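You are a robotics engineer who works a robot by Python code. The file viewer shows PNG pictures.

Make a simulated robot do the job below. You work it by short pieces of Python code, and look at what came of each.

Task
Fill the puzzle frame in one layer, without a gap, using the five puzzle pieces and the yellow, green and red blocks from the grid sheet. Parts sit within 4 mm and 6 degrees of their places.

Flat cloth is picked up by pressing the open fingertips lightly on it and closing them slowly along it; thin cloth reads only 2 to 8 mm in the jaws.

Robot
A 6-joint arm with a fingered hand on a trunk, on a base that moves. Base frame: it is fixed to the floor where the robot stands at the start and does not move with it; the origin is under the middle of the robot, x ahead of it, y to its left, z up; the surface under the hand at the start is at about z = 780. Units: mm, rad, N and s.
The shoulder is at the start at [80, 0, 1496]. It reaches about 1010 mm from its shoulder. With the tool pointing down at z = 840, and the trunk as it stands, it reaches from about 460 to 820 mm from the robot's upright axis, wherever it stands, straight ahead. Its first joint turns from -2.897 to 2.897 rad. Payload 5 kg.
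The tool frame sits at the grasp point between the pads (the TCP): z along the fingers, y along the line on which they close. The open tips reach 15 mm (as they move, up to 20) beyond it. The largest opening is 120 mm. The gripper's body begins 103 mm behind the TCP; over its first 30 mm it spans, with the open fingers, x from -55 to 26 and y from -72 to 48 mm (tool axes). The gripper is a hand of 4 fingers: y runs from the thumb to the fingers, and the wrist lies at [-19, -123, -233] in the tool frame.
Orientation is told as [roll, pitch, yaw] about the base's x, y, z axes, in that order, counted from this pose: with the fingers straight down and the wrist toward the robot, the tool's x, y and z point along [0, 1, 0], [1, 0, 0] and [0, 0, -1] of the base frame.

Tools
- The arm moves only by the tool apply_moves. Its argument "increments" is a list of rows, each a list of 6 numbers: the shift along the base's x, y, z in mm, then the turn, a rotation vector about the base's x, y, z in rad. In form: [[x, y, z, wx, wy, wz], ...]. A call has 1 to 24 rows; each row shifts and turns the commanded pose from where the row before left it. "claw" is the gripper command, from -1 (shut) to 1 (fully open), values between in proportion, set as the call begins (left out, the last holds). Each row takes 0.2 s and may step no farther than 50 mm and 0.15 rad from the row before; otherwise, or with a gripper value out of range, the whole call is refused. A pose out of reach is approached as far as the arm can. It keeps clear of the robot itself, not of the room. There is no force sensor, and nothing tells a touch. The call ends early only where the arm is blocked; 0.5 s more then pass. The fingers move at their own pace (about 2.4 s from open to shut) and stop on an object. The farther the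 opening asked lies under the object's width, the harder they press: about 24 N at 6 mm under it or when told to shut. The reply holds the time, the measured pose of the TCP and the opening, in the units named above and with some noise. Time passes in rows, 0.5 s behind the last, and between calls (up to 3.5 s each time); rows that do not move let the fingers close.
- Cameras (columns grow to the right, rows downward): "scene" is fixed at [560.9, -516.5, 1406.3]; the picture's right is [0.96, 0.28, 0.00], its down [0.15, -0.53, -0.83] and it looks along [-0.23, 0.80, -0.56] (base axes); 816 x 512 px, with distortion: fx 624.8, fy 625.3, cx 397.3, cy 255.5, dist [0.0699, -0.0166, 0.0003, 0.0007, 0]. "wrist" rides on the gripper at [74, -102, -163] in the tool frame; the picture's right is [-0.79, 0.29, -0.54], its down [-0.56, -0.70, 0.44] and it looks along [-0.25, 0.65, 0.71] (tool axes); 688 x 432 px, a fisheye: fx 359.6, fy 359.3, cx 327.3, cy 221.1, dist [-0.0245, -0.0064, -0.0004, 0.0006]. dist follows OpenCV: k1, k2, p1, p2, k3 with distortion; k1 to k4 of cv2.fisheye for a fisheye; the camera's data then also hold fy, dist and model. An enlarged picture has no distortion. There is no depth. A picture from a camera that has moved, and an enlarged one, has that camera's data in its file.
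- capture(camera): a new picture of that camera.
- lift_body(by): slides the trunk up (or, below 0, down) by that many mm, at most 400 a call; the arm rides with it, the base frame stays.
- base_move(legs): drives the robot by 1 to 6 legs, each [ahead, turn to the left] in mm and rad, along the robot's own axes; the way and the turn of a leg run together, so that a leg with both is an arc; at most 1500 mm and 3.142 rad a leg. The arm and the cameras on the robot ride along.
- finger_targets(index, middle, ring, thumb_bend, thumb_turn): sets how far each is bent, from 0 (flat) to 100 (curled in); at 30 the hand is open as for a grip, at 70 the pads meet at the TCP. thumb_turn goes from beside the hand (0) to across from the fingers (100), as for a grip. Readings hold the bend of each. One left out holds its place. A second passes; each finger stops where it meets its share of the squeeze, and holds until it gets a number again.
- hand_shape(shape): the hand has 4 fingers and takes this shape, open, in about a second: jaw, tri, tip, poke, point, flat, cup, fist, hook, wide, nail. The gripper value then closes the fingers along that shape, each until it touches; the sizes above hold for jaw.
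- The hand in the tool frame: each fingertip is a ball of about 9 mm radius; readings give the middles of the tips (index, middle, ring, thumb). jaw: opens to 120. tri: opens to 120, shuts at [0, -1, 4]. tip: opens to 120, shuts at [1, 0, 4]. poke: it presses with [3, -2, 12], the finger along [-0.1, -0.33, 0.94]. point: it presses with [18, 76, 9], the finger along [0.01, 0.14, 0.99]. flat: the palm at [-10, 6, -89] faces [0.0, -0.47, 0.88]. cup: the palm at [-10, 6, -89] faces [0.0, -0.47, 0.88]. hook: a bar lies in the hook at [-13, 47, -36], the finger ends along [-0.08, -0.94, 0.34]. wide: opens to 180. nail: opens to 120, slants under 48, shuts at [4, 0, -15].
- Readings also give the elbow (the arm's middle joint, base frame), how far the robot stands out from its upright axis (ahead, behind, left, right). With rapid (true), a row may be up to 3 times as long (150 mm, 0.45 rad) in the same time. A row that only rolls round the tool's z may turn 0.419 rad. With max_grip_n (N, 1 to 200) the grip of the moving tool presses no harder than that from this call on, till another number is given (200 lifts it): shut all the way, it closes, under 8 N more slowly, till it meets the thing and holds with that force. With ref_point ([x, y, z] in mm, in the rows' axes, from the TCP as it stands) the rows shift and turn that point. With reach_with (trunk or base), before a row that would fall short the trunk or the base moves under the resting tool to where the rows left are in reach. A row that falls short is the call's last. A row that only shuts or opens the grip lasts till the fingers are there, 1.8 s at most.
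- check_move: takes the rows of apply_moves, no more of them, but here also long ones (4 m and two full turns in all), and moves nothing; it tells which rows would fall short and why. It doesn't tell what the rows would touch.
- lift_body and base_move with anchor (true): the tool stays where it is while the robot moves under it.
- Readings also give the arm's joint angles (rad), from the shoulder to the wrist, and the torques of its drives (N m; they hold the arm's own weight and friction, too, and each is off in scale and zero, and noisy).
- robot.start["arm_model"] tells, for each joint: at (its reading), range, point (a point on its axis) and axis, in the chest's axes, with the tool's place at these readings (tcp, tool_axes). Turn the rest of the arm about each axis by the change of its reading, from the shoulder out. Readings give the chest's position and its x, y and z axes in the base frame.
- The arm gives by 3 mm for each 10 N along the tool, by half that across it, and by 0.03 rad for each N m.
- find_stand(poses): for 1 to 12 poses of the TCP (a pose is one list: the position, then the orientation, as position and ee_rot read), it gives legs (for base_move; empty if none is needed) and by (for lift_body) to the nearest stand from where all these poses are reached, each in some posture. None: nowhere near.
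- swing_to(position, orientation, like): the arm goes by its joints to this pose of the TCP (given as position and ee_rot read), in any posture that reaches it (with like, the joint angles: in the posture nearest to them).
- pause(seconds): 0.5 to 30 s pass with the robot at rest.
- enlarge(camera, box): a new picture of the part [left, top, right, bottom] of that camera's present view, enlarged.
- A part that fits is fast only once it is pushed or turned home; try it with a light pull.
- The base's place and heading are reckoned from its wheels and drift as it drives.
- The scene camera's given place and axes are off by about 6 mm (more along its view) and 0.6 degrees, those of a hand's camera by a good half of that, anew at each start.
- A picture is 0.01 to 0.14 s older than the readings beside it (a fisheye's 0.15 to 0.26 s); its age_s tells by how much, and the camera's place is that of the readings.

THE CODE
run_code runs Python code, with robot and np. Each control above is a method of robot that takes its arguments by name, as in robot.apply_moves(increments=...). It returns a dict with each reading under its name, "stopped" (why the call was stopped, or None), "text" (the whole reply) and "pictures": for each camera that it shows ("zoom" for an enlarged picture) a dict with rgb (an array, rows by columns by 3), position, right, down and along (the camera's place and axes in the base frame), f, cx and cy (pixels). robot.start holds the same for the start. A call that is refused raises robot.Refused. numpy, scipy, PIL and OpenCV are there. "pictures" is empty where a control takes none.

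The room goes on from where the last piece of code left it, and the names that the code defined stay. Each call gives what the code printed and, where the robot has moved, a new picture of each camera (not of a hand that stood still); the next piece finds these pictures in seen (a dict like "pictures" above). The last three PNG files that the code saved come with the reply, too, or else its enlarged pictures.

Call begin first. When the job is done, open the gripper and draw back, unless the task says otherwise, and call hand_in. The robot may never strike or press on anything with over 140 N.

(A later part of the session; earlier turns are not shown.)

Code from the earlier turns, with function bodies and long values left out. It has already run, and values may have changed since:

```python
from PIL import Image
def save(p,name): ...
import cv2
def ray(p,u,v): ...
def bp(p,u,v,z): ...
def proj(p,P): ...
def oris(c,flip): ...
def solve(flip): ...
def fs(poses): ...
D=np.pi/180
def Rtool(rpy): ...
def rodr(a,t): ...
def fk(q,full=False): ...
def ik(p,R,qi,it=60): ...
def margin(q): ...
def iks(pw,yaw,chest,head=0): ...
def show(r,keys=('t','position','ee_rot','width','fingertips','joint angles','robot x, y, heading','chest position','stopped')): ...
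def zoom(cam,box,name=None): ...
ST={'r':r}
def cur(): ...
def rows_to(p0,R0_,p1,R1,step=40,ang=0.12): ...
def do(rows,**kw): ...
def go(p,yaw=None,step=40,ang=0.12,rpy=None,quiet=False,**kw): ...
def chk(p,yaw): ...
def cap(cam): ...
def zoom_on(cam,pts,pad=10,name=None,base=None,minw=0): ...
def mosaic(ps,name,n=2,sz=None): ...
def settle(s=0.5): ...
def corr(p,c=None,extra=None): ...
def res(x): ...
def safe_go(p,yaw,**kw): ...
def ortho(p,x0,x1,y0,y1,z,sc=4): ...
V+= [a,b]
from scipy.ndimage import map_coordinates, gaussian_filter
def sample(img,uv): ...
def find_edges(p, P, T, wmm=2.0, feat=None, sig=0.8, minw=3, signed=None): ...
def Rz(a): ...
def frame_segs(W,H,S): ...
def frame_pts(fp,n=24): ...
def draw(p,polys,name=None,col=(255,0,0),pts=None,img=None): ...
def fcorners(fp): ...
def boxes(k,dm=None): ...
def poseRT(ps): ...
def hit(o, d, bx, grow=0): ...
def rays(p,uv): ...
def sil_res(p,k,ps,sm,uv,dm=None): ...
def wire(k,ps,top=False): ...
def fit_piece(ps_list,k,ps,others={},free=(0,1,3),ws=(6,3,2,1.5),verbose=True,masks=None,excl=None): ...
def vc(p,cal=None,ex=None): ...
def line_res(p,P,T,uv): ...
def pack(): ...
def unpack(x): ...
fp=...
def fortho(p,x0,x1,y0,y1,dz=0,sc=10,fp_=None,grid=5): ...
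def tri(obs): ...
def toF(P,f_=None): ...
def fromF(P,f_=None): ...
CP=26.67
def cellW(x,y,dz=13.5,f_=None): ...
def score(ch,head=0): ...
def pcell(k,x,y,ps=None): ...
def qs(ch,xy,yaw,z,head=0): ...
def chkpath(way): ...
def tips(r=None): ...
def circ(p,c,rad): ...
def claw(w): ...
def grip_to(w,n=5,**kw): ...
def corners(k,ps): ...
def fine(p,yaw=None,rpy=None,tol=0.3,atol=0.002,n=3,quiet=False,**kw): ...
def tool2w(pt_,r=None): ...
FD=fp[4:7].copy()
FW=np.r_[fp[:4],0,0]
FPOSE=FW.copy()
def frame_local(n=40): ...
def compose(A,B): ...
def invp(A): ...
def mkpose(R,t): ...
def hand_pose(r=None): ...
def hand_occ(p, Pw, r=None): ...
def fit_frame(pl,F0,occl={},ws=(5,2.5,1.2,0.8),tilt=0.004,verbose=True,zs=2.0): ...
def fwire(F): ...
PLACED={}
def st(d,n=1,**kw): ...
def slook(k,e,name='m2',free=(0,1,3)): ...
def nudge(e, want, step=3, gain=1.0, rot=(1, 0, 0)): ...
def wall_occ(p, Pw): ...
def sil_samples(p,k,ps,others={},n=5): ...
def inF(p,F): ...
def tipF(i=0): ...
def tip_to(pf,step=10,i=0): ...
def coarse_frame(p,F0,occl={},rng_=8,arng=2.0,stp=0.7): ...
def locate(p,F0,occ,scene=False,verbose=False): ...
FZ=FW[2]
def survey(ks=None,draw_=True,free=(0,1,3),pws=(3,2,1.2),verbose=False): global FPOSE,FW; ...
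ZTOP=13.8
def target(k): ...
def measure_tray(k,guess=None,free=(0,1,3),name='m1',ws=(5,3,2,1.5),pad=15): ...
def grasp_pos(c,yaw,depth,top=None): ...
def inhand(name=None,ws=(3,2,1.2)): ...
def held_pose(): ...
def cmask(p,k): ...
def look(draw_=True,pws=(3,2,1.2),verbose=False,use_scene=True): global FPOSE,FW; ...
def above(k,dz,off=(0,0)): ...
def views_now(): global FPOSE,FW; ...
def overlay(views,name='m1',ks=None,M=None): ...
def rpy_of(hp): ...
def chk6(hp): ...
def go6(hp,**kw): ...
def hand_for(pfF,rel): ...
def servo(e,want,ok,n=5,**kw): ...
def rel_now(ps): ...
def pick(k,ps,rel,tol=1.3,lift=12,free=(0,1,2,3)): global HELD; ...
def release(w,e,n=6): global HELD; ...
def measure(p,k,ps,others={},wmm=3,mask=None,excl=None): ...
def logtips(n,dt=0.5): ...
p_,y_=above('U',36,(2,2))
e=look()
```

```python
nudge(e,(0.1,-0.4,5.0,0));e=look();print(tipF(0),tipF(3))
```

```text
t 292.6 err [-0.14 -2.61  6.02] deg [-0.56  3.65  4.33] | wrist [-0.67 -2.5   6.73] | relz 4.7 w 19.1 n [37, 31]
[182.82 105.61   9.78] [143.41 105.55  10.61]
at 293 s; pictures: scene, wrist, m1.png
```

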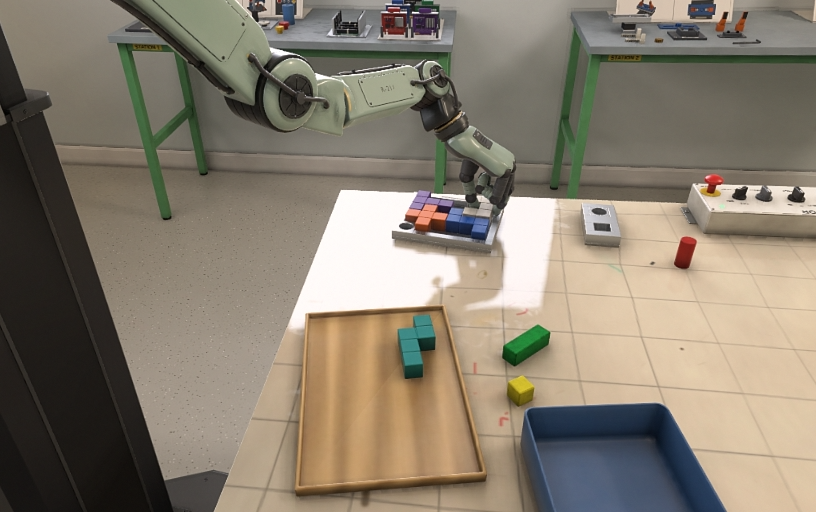

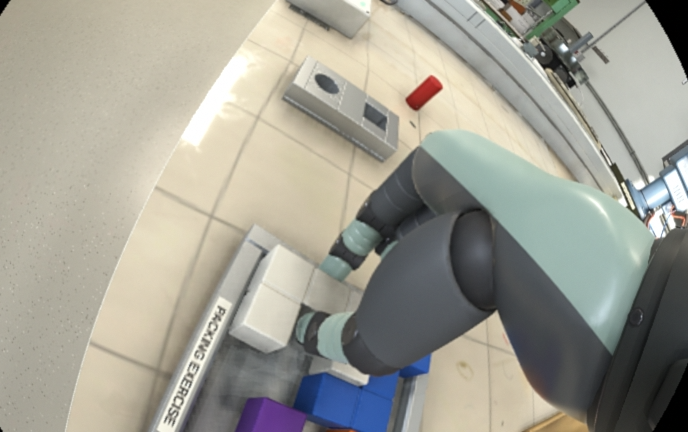

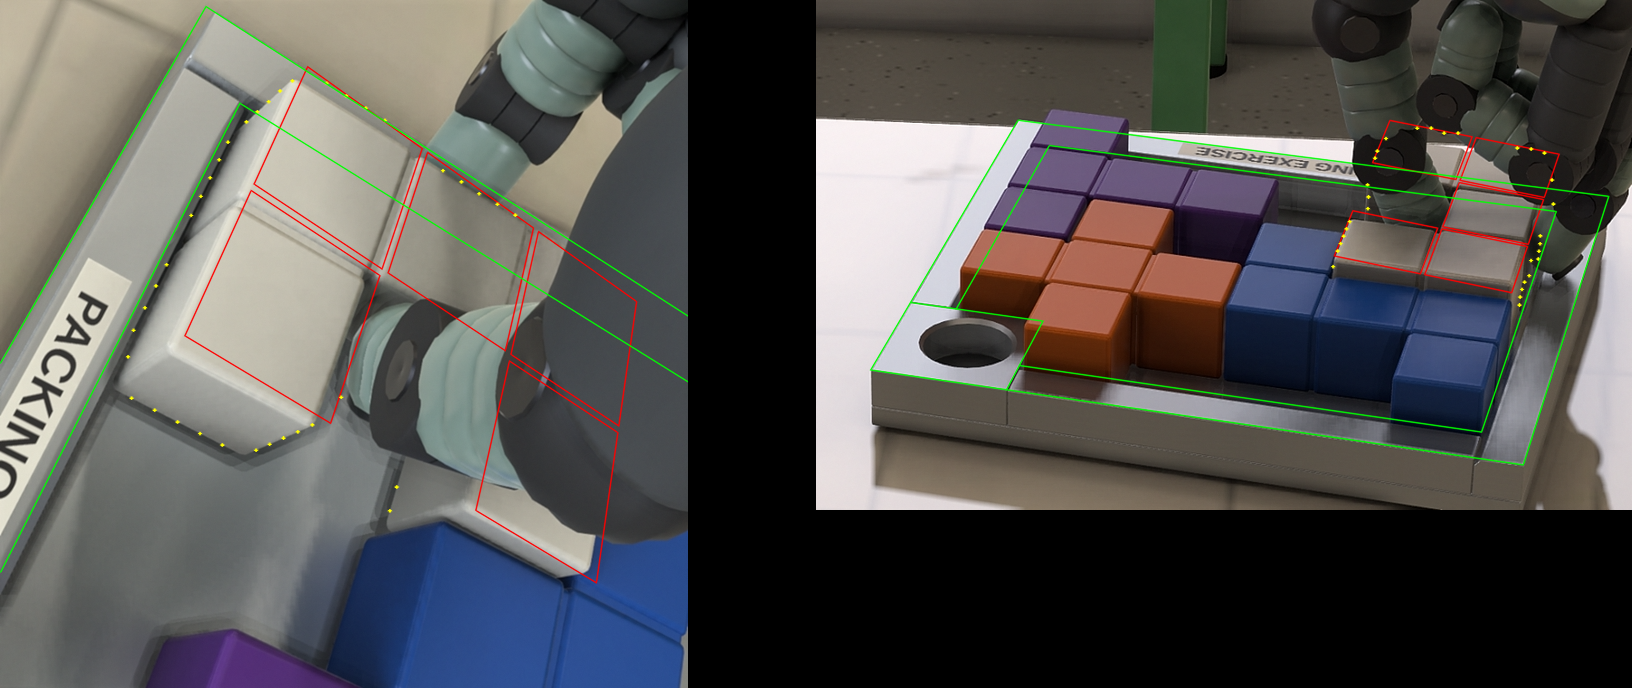

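```python
grip_to(44,n=6)
PLACED['U']=target('U')+[-0.3,-0.3,0,0,0,0];HELD=None
a=zoom_on('wrist',corners('U',compose(FPOSE,PLACED['U'])),pad=20)
c=zoom_on('scene',corners('U',compose(FW,PLACED['U'])),pad=20)
mosaic([a,c],'m1')
```

```text
w 45.3 tips [0.3, 31.9, 4.7] [0.0, -31.6, 4.8]
at 295 s; pictures: scene, wrist, m1.png
```

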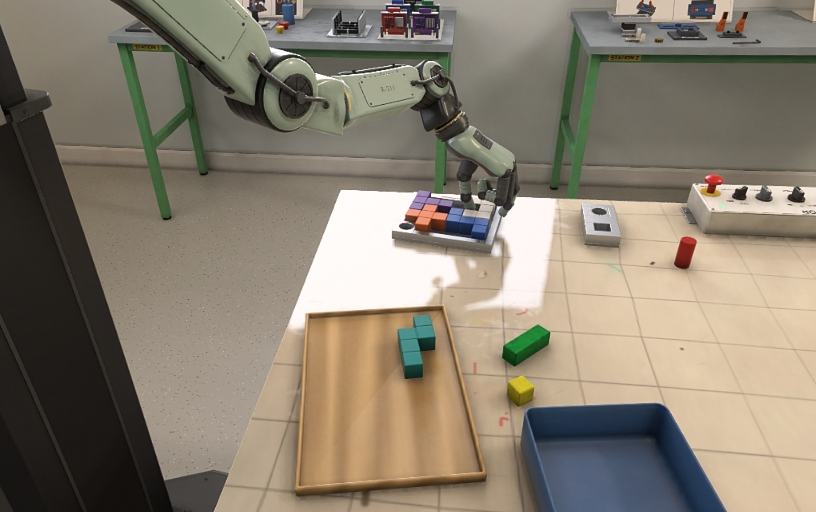

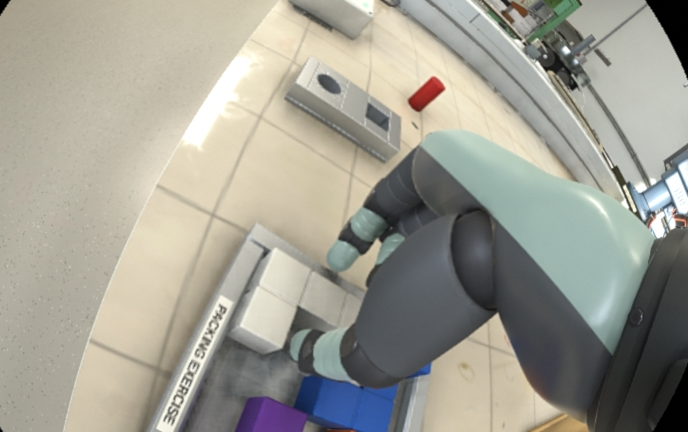

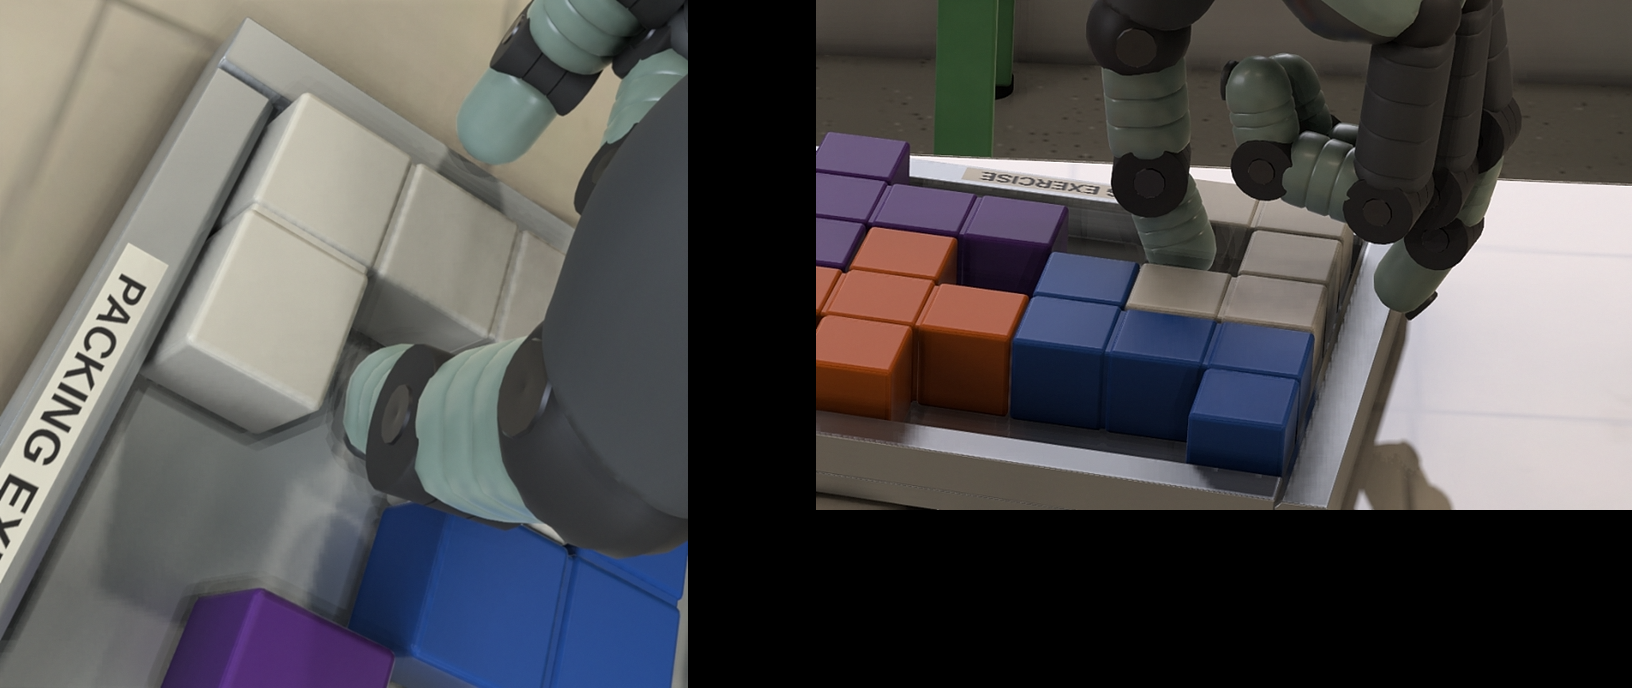

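```python
go(cur()[0]+[0,0,24],step=6);safe_go((455,520,880),25);settle()
survey(verbose=True,pws=(2.5,1.5,1.0))
def topview(name='m2',sc=6,ks=None):
    a=corr(zoom_on('wrist',np.concatenate(fwire(FPOSE)),pad=8));F=locate(a,FPOSE,PLACED);v=inF(a,F)
    x0,x1,y0,y1=-4,192,-4,166
    im=fortho(v,x0,x1,y0,y1,dz=ZTOP-0.4,sc=sc,fp_=np.zeros(4),grid=0)
    for k in (ks or PLACED):
        for Pl in wire(k,PLACED[k],True):
            cv2.polylines(im,[np.round(np.c_[(Pl[:,0]-x0)*sc,(y1-Pl[:,1])*sc]*16).astype(np.int32)],False,(255,0,0),1,cv2.LINE_AA,4)
    Image.fromarray(im).save(name+'.png')
topview()
```

```text
at [427.7, 557.7, 840.7] [0.0, -0.006, -0.02] w 45.3 q [-1.148, 0.574, 0.0, 0.96, -0.616, -1.299, 1.265] chest z 1444.9
at [455.6, 519.5, 879.8] [-0.001, 0.0, 0.442] w 45.3 q [-0.993, 0.403, 0.0, 1.36, -0.344, -1.213, 0.581] chest z 1444.9
  locate wrist [39 33 21 40  2  0] [266.33 452.52 799.23] [-0.6   0.06 -0.06]
  locate scene [29 40 16 39  2  7] [266.45 452.28 800.27] [-0.53 -0.05  0.01]
  Z err [-0.32 -0.79 -0.13] deg [0.49 0.   0.  ] n [49, 35]
  X err [ 0.09 -0.84  0.  ] deg [-0.09  0.    0.  ] n [52, 32]
  T err [-0.22 -0.42  0.  ] deg [0.17 0.   0.  ] n [54, 35]
  U err [-1.64 -0.38  0.  ] deg [0.18 0.   0.  ] n [53, 21]
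at 298 s; pictures: scene, wrist, m1.png, m2.png
```

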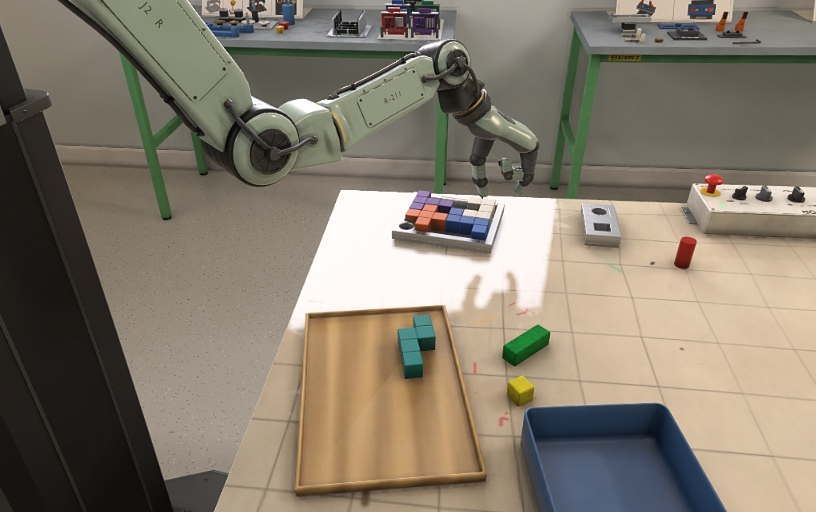

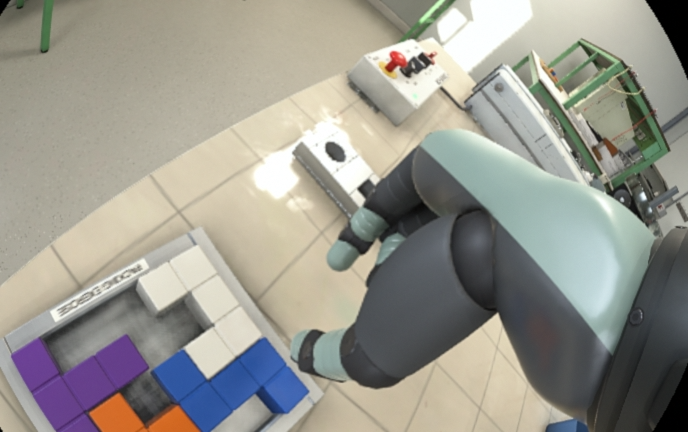

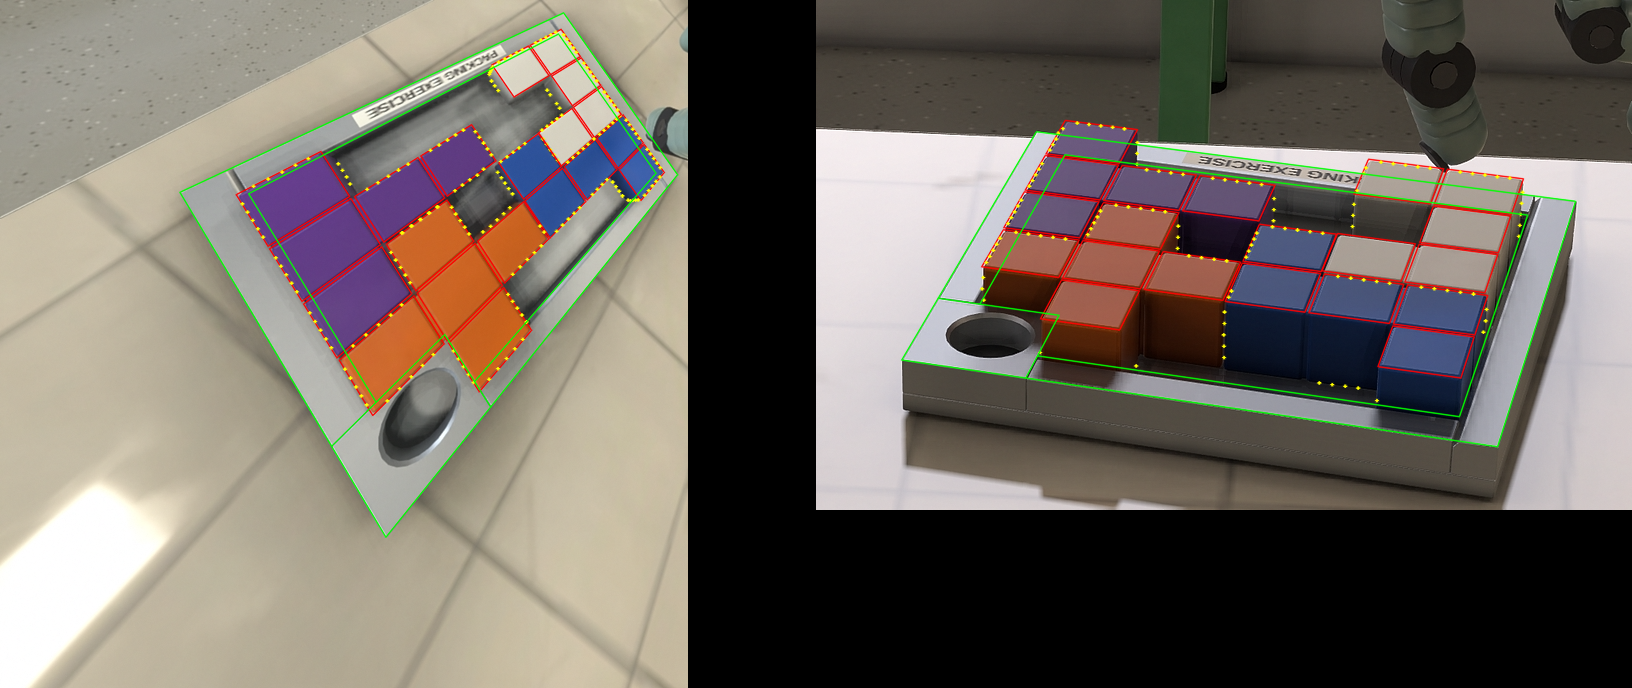

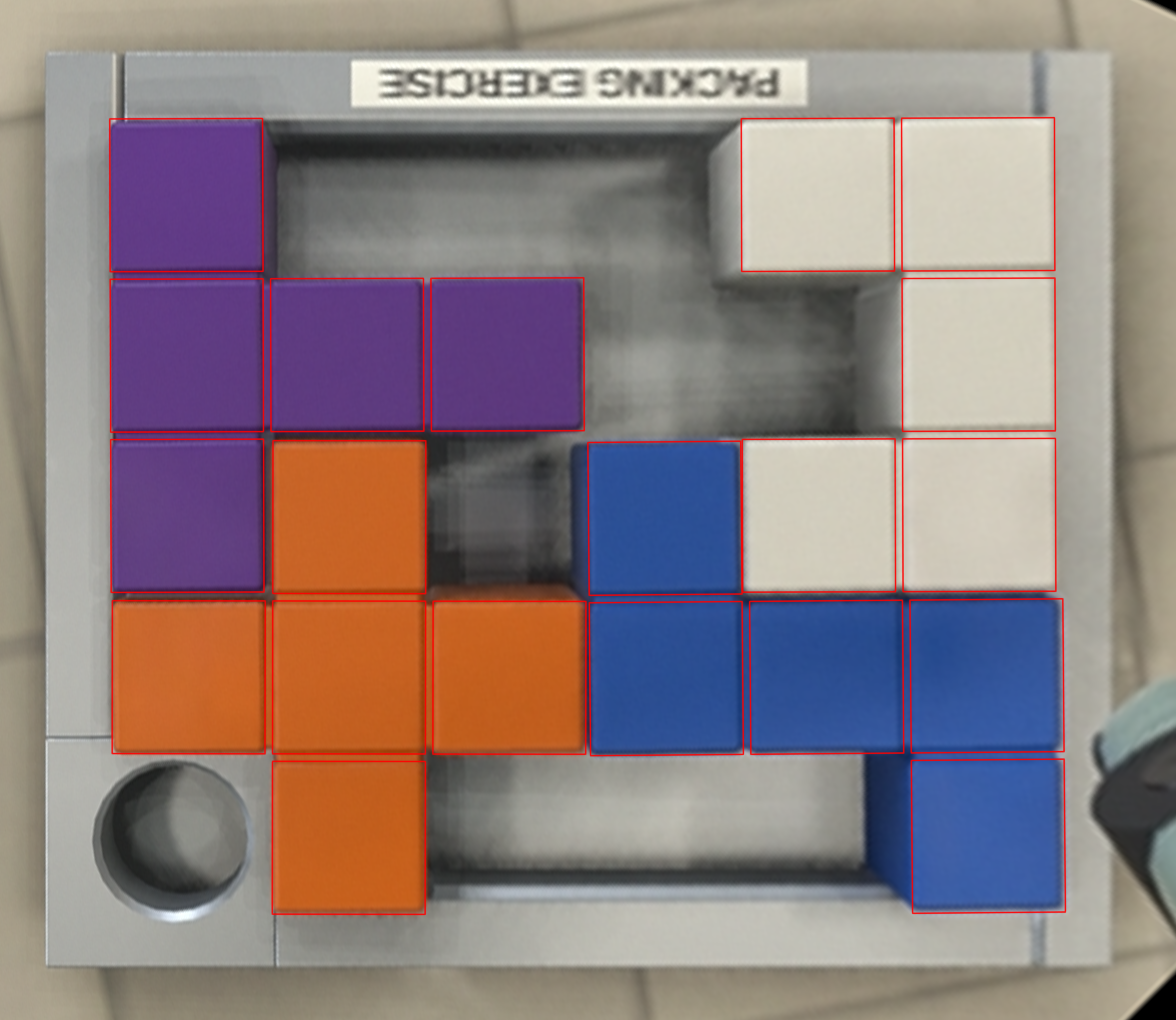

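```python
grip_to(58,n=4)
yU=14+CP*3.5-0.3
R,t=poseRT(FPOSE);print(ST['r']['fingertips'])
p_=R@np.array([126+38,yU+1,45])+t
safe_go(p_,-0.6);settle();survey(ks=['U'],draw_=False,pws=(1.5,1.0))
tip_to((127,yU,22),8,i=3);tip_to((127,yU,8.5),5,i=3);survey(ks=['U'],draw_=False,pws=(1.5,1.0))
tip_to((135,yU,8.5),3,i=3);survey(ks=['U'],pws=(1.5,1.0));print(tipF(3))
```

```text
w 55.4 tips [0.1, 37.2, 4.8] [0.0, -39.0, 3.2]
[[0.1, 37.2, 4.8], [-10.7, -4.1, -56.2], [-33.0, -8.1, -66.2], [0.0, -39.0, 3.2]]
at [431.2, 558.1, 844.8] [-0.003, 0.003, -0.015] w 55.4 q [-1.14, 0.585, 0.0, 0.955, -0.606, -1.304, 1.246] chest z 1444.9
  U err [-1.47 -0.43  0.  ] deg [0.42 0.   0.  ] n [34, 18]
tip [126.37 107.7   23.91] [0.0, -39.0, 3.2]
tip [125.8  107.19   5.82] [0.0, -39.0, 3.2]
  U err [-1.57 -0.36  0.  ] deg [0.65 0.   0.  ] n [22, 21]
tip [137.13 105.92   9.9 ] [0.0, -39.0, 3.2]
  U err [-0.18  0.57  0.  ] deg [2.01 0.   0.  ] n [21, 13]
[141.05 104.79   0.7 ]
at 304 s; pictures: scene, wrist, m1.png
```

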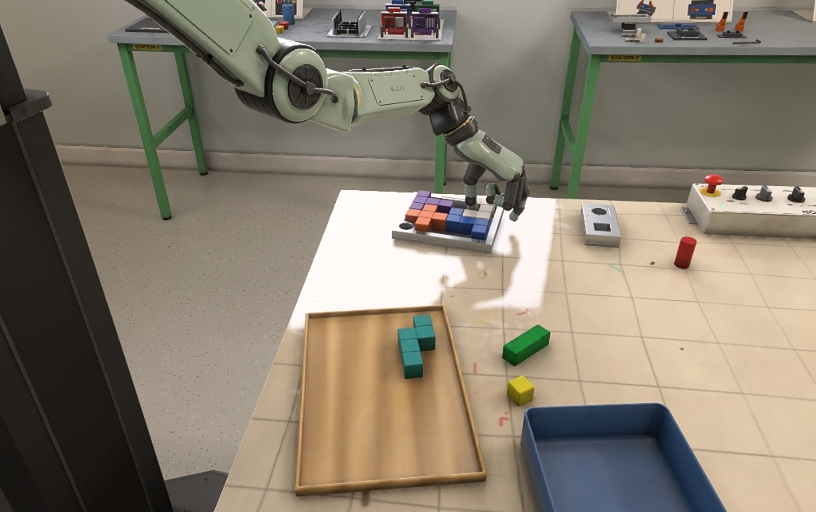

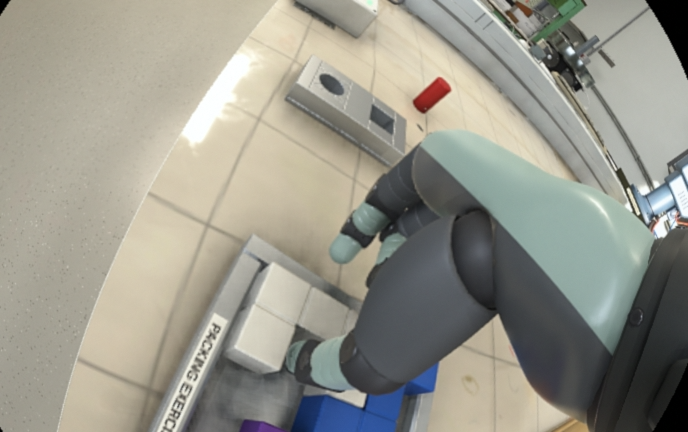

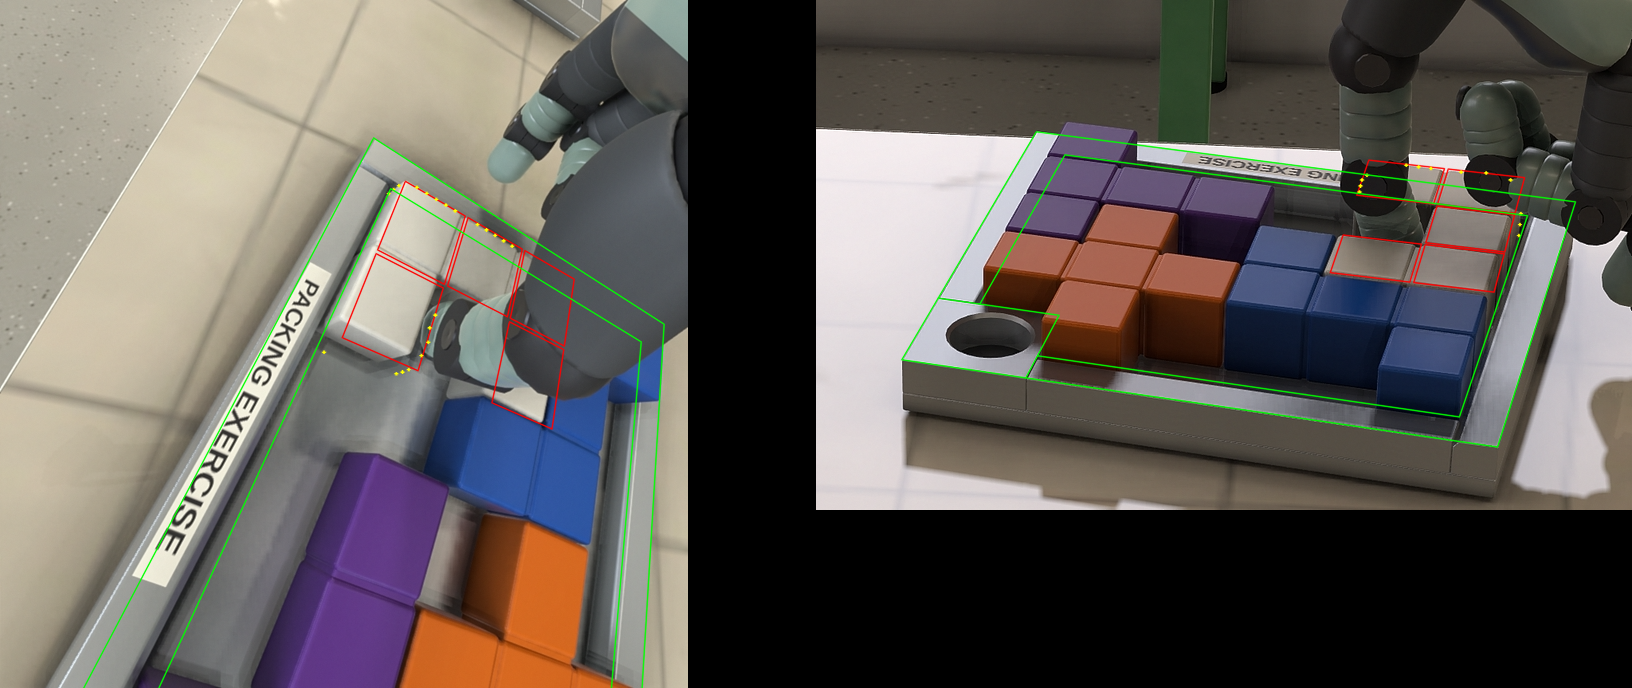

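```python
# label rectangle from the early views
F_old=np.r_[fp[:4],0,0];v=inF(vc(V[1]),F_old);v2=inF(vc(V[6]),F_old)
def edge_at(v,P0,P1,axis,n=8,w=1.2):
    P_=np.linspace(P0,P1,n);T_=np.tile((np.array(P1)-P0)/np.linalg.norm(np.array(P1)-P0),(n,1));uv,nn,g=find_edges(v,P_,T_,w,minw=2)
    return np.median([bp(v,*u,P0[2])[axis] for u in uv])
LB=[np.mean([edge_at(q,*a) for q in(v,v2)]) for a in [((53.7,153,0),(53.7,159,0),0),((134.3,153,0),(134.3,159,0),0),((57,151.9,0),(130,151.9,0),1)]];print(LB)
def frame_local(n=40):
    P_,T_,ID=frame_pts(np.r_[0,0,0,0,FD],n);ex=[];et=[]
    for x in LB[:2]:
        for y in np.linspace(153,159,6): ex.append([x,y,0]);et.append([0,1,0])
    for x in np.linspace(57,131,n//3): ex.append([x,LB[2],0]);et.append([1,0,0])
    return np.r_[P_,ex],np.r_[T_,et],np.r_[ID,[6]*12,[7]*(n//3)]
NOM=np.array([266.0,453.0,799.5,-0.6*D,0,0])
def locate(p,F0,occ,scene=False,verbose=False):
    F0=np.array(F0,float)
    if not scene: F0=NOM.copy()
    F0[4:]=0
    kw=dict(tilt=0.0003,zs=0.1) if scene else dict(tilt=0.003,zs=1.0)
    def q(F):
        PL,TL,ID=frame_local();R,t=poseRT(F);Pw=PL@R.T+t;uv,n,g=find_edges(p,Pw,TL@R.T,0.8,minw=2.0)
        good=(g>3)&(np.abs(line_res(p,Pw,TL@R.T,uv))<0.2)&~hand_occ(p,Pw);cnt=np.bincount(ID[good],minlength=8)
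        return np.sqrt(cnt).sum()-0.15*(F[2]-F0[2])**2,cnt
    cand=[];oc={k:compose(F0,v) for k,v in occ.items()}
    starts=[(F0,(2,1.2,0.8))]+[(coarse_frame(p,F0+[0,0,dz,0,0,0],oc,rng_=6,arng=1.2,stp=0.6),(1.2,0.9,0.7)) for dz in ((0,) if scene else (-1.5,0,1.5))]
    for Fi,ws in starts:
        F,M=fit_frame([p],Fi,{k:compose(Fi,v) for k,v in occ.items()},ws=ws,verbose=False,**kw);cand.append((*q(F),F))
    n,cnt,F=max(cand,key=lambda c:c[0])
    if verbose or cnt[[1,3,6]].sum()<10 or cnt[[0,2,7]].sum()<20: print('  locate','scene' if scene else 'wrist',cnt,F[:3],np.degrees(F[3:]))
    return F
def groove(v,x0,y0,y1,axis=0,w=3.0,z=None):
    z=ZTOP-0.5 if z is None else z
    xs=np.arange(-w,w,0.1)+x0;ys=np.linspace(y0,y1,12);XX,YY=np.meshgrid(xs,ys)
    P_=np.stack([XX.ravel(),YY.ravel(),np.full(XX.size,z)],1) if axis==0 else np.stack([YY.ravel(),XX.ravel(),np.full(XX.size,z)],1)
    g=sample(np.asarray(v['rgb'],float),proj(v,P_)).mean(1).reshape(XX.shape).mean(0)
    g=gaussian_filter(g,3);return xs[g.argmin()]-x0
def u_shift():
    global FW
    c=corr(zoom_on('scene',np.concatenate(fwire(FW)),pad=12));F2=locate(c,np.r_[FW[:2],FZ,FW[3:]],PLACED,scene=True);sh=(F2-FW)[:2];FW=F2
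    v=inF(c,FW);ux=groove(v,14+5*CP,14+2*CP+4,14+3*CP-6);zx=groove(v,14+5*CP,14+CP+4,14+2*CP-6)
    print('U groove %.2f Z groove %.2f'%(ux,zx),'frame shift',sh);return ux,zx,sh
PLACED['U']=target('U')+[-1.6,-0.4,0,0,0,0]
a=corr(zoom_on('wrist',np.concatenate(fwire(NOM)),pad=8));FPOSE=locate(a,FPOSE,PLACED,verbose=True);print(tipF(3))
draw(a,fwire(FPOSE),'m1',col=(0,255,0))
u_shift();
```

```text
[np.float64(53.90408416477614), np.float64(134.19437244625652), np.float64(151.99294599668212)]
  locate wrist [16 16 33  0  0  0 12  0] [267.45 453.89 800.19] [-0.59 -0.01  0.22]
[136.14 105.     6.67]
U groove -2.30 Z groove -1.40 frame shift [-0.02  0.08]
at 304 s; pictures: m1.png
```

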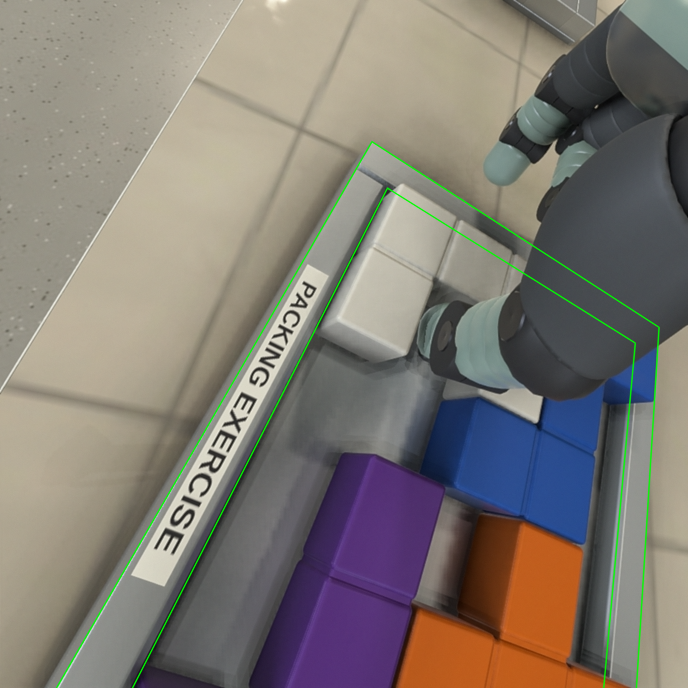

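```python
LT=np.mean([edge_at(q,(57,160,0),(130,160,0),1,w=0.7) for q in(v,v2)]);print(LT)
_fl=frame_local
def frame_local(n=40):
    P_,T_,ID=_fl(n);m=(ID==2)&(P_[:,0]>51)&(P_[:,0]<137);keep=~m|((P_[:,0]>56)&(P_[:,0]<132))
    P_[m,1]=LT;return P_[keep],T_[keep],ID[keep]
FPOSE=locate(a,FPOSE,PLACED,verbose=True);print(tipF(3))
for i in range(7):
    do([[1.3,0,0,0,0,0]]);print(ST['r']['position'],ST['r']['fingertips'][3],end=' ')
    ux,zx,sh=u_shift()
    if ux>-0.55 or abs(sh[0])>0.3: break
```

```text
160.21331057792244
  locate wrist [16 17 20  0  0  0 12 11] [268.27 452.8  799.47] [-0.28  0.09  0.12]
[135.88 105.37   6.96]
[443.2, 559.2, 809.6] [0.0, -39.0, 3.2] U groove -1.90 Z groove -1.40 frame shift [-0.04  0.11]
[445.6, 558.5, 808.6] [0.0, -39.0, 3.2] U groove -0.70 Z groove -1.40 frame shift [ 0.   -0.02]
[446.0, 558.8, 809.4] [0.2, -40.1, 4.1] U groove -0.30 Z groove -1.40 frame shift [-0.    0.02]
at 306 s; pictures: scene, wrist, 774_zoom.png, 776_zoom.png, 778_zoom.png
```

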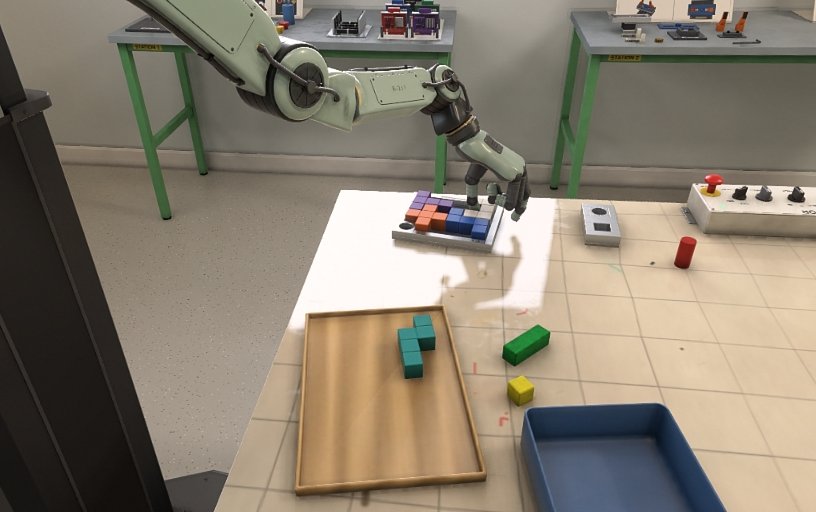

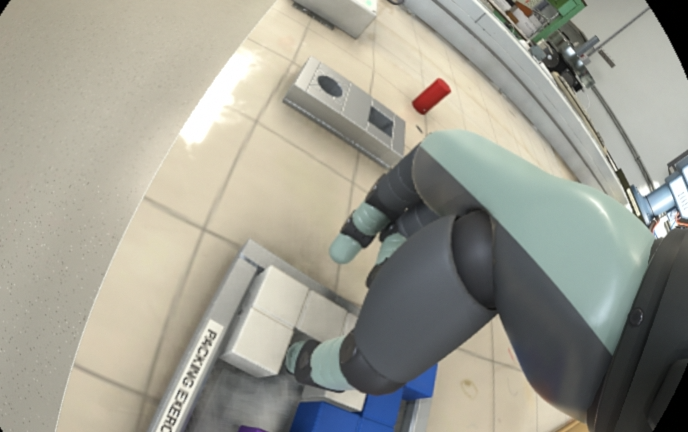

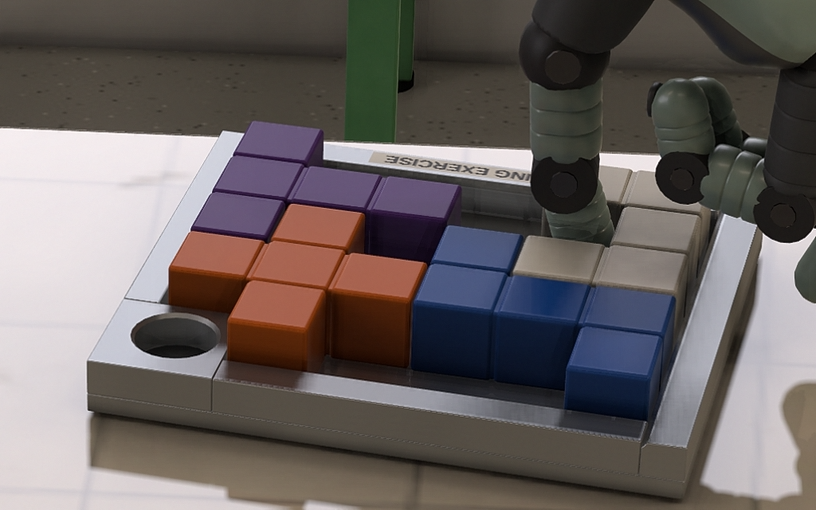

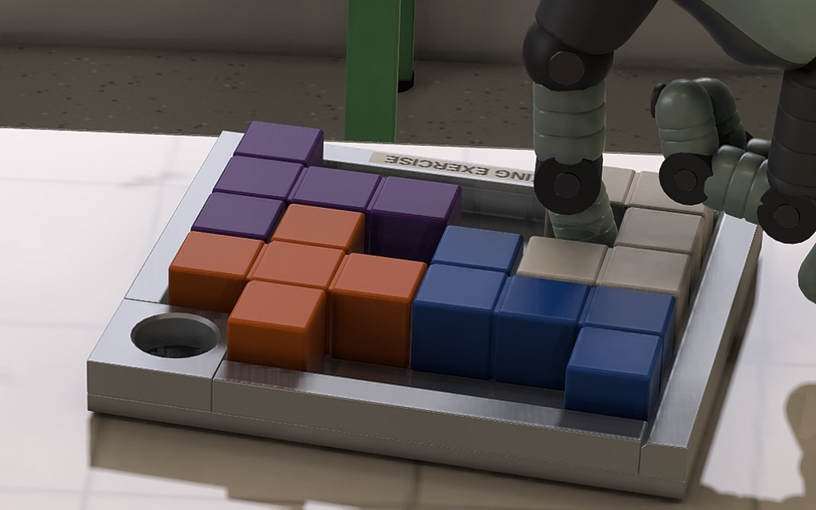

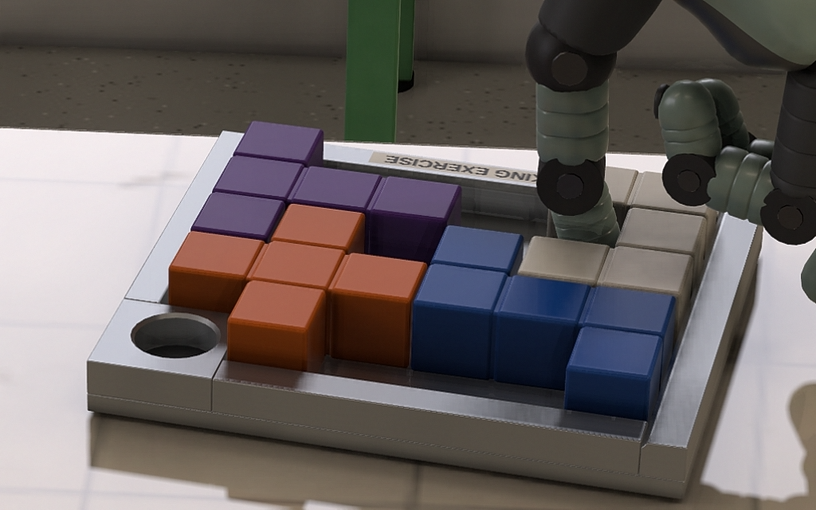

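```python
do([[-2.5,0,0,0,0,0]]*3);go(cur()[0]+[0,0,26],step=6);safe_go((455,510,880),25);settle()
PLACED['U']=target('U')+[0.5,-0.4,0,0,0,0]
survey(verbose=True,pws=(1.5,1.0),draw_=False);topview()
safe_go((480,330,890),40)
ST['r']=robot.lift_body(by=45,anchor=True)
grip_to(92,n=6,max_grip_n=200)
gN=pcell('N',2,3.9)
safe_go((*gN[:2],850),100);safe_go((*gN[:2],845),113);settle()
ps=measure_tray('N',free=(0,1,2,3))
```

```text
at [439.5, 558.2, 835.1] [-0.003, 0.003, -0.013] w 57.7 q [-1.129, 0.602, 0.0, 0.897, -0.609, -1.264, 1.26] chest z 1444.9
at [454.0, 509.9, 880.8] [0.008, -0.001, 0.44] w 57.7 q [-0.984, 0.377, 0.0, 1.407, -0.332, -1.223, 0.569] chest z 1444.9
  locate wrist [31 27 28 40  0  0 12  1] [265.5  452.92 799.7 ] [-0.71  0.13  0.1 ]
  locate scene [31 40  7 40  2  6  6 11] [266.43 452.26 800.48] [-0.43 -0.35  0.13]
  Z err [-0.32 -0.73 -0.13] deg [0.54 0.   0.  ] n [50, 34]
  X err [ 0.07 -0.73  0.  ] deg [-0.05  0.    0.  ] n [53, 32]
  T err [-0.26 -0.42  0.  ] deg [0.32 0.   0.  ] n [53, 35]
  U err [ 0.56 -0.25  0.  ] deg [-0.2  0.   0. ] n [55, 19]
  frame in scene: shift [ 0.07 -0.36] deg 0.03
at [480.5, 330.0, 891.0] [0.001, -0.007, 0.696] w 57.7 q [-0.607, 0.096, 0.0, 1.82, 0.058, -1.267, -0.089] chest z 1444.9
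w 92.1 tips [0.9, 55.3, 5.6] [-0.6, -55.1, 4.6]
at [387.7, 140.7, 850.8] [-0.006, -0.006, 1.747] w 92.1 q [-0.056, -0.03, 0.0, 1.723, 0.656, -1.737, -1.597] chest z 1486.8
at [390.0, 138.5, 845.1] [0.0, 0.007, 1.974] w 92.1 q [-0.089, 0.037, 0.0, 1.634, 0.627, -1.838, -1.768] chest z 1486.8
N [377.52 165.85 806.7 ] ang [114.16] n [52] med 0.24 inl 0.77
at 318 s; pictures: scene, wrist, m2.png, m1.png
```

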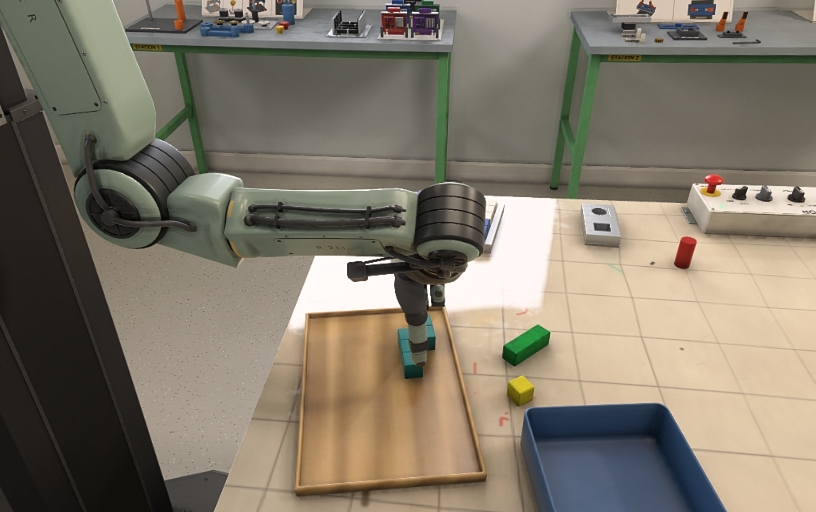

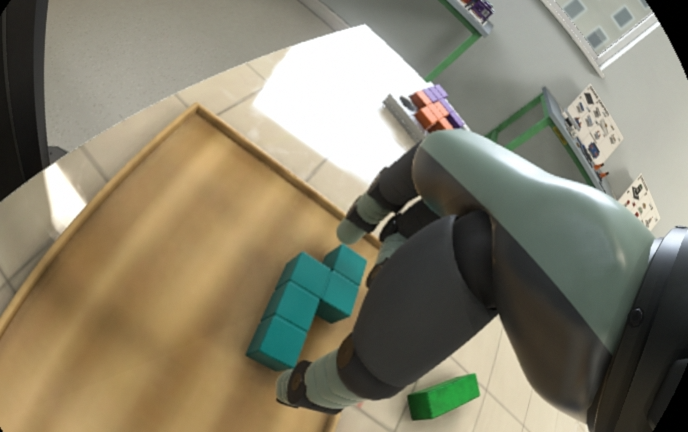

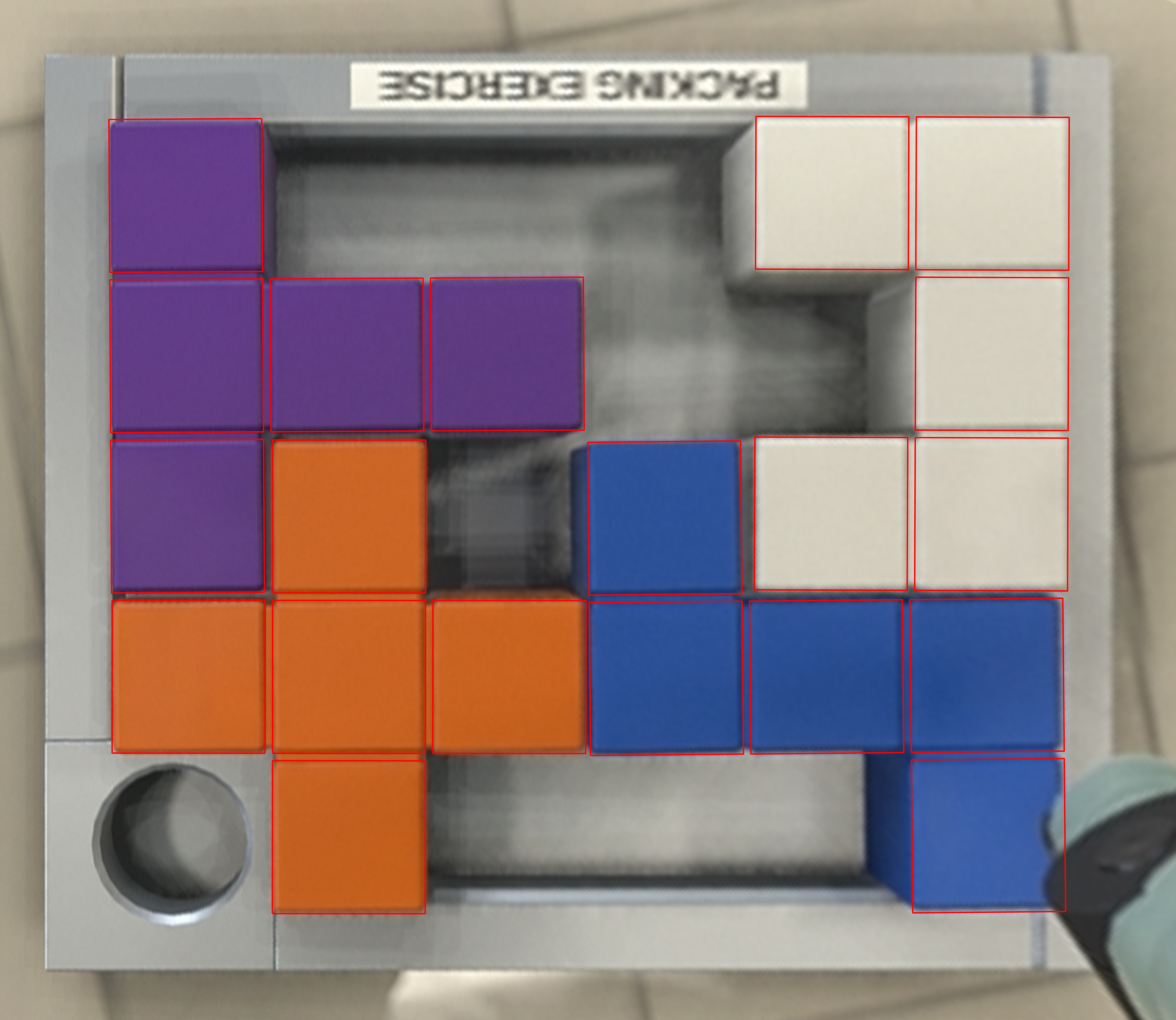

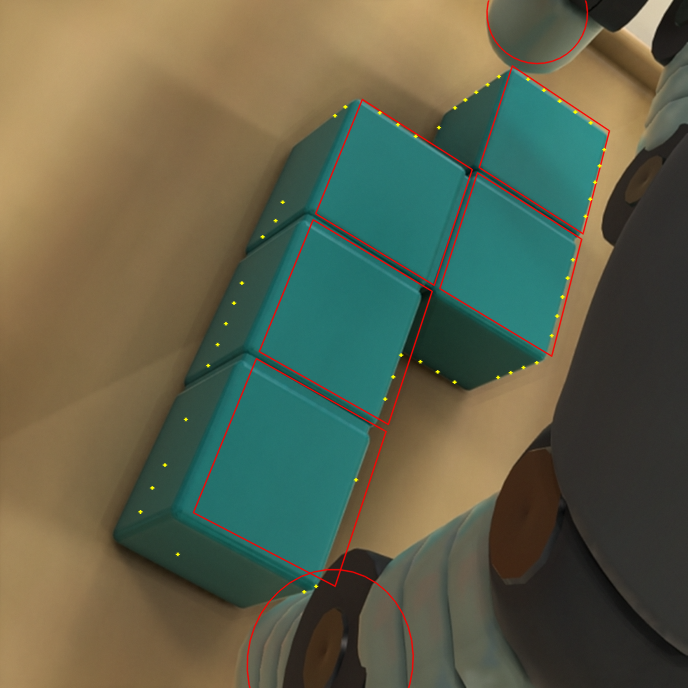

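```python
_cm2=cmask
def cmask(p,k):
    if k in 'NT':
        hsv=cv2.cvtColor(cv2.GaussianBlur(np.ascontiguousarray(p['rgb']).astype(np.uint8),(0,0),0.8),cv2.COLOR_RGB2HSV).astype(int)
        h,s_,v=hsv[...,0],hsv[...,1],hsv[...,2]
        if k=='N': return ((h>74)&(h<98)&(s_>80)&(v>20))|((h>42)&(h<=80)&(s_>55)&(v>20)&(v<110)&(not p.get('inF',False)))
    return _cm2(p,k)
ps=measure_tray('N',free=(0,1,2,3),name='m3')
pick('N',ps,[CP-0.6,-1.0+2.2,3.2,0],tol=1.4,lift=10)
```

```text
N [376.06 161.67 811.29] ang [112.88] n [70] med 0.05 inl 1.0
N [375.2  163.32 810.91] ang [112.9] n [48] med 0.04 inl 0.98
N [376.06 162.57 812.34] ang [112.86] n [34] med 0.04 inl 1.0
  rel [26.93  2.66  4.47] -0.0730357859834361
N [375.57 162.03 811.12] ang [112.87] n [33] med 0.05 inl 1.0
  rel [23.64  0.13  1.85] -0.06156180928701688
N [375.89 162.25 810.99] ang [112.86] n [34] med 0.04 inl 1.0
  rel [26.47  1.84  3.86] -0.0716071244710913
width: 71.2; fingertips: [[-0.1, 43.0, 4.7], [-11.1, -3.3, -68.5], [-32.2, -5.4, -76.3], [-0.4, -49.4, 4.2]]
t 324.9 rel [22.35  1.98  4.29] [0.94 0.58 0.1 ] n 29 w 71.2 [-0.1, 43.0, 4.7] [-0.4, -49.4, 4.2]
t 326.0 rel [22.09  0.69  3.76] [0.67 0.94 0.18] n 30 w 71.2 [-0.1, 43.0, 4.7] [-0.4, -49.4, 4.2]
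t 328.0 rel [20.69  0.48  3.71] [1.22 0.69 0.24] n 30 w 70.8 [-0.1, 43.0, 4.7] [-0.4, -49.4, 4.2]
at 328 s; pictures: scene, wrist, m3.png, m1.png, m2.png
```

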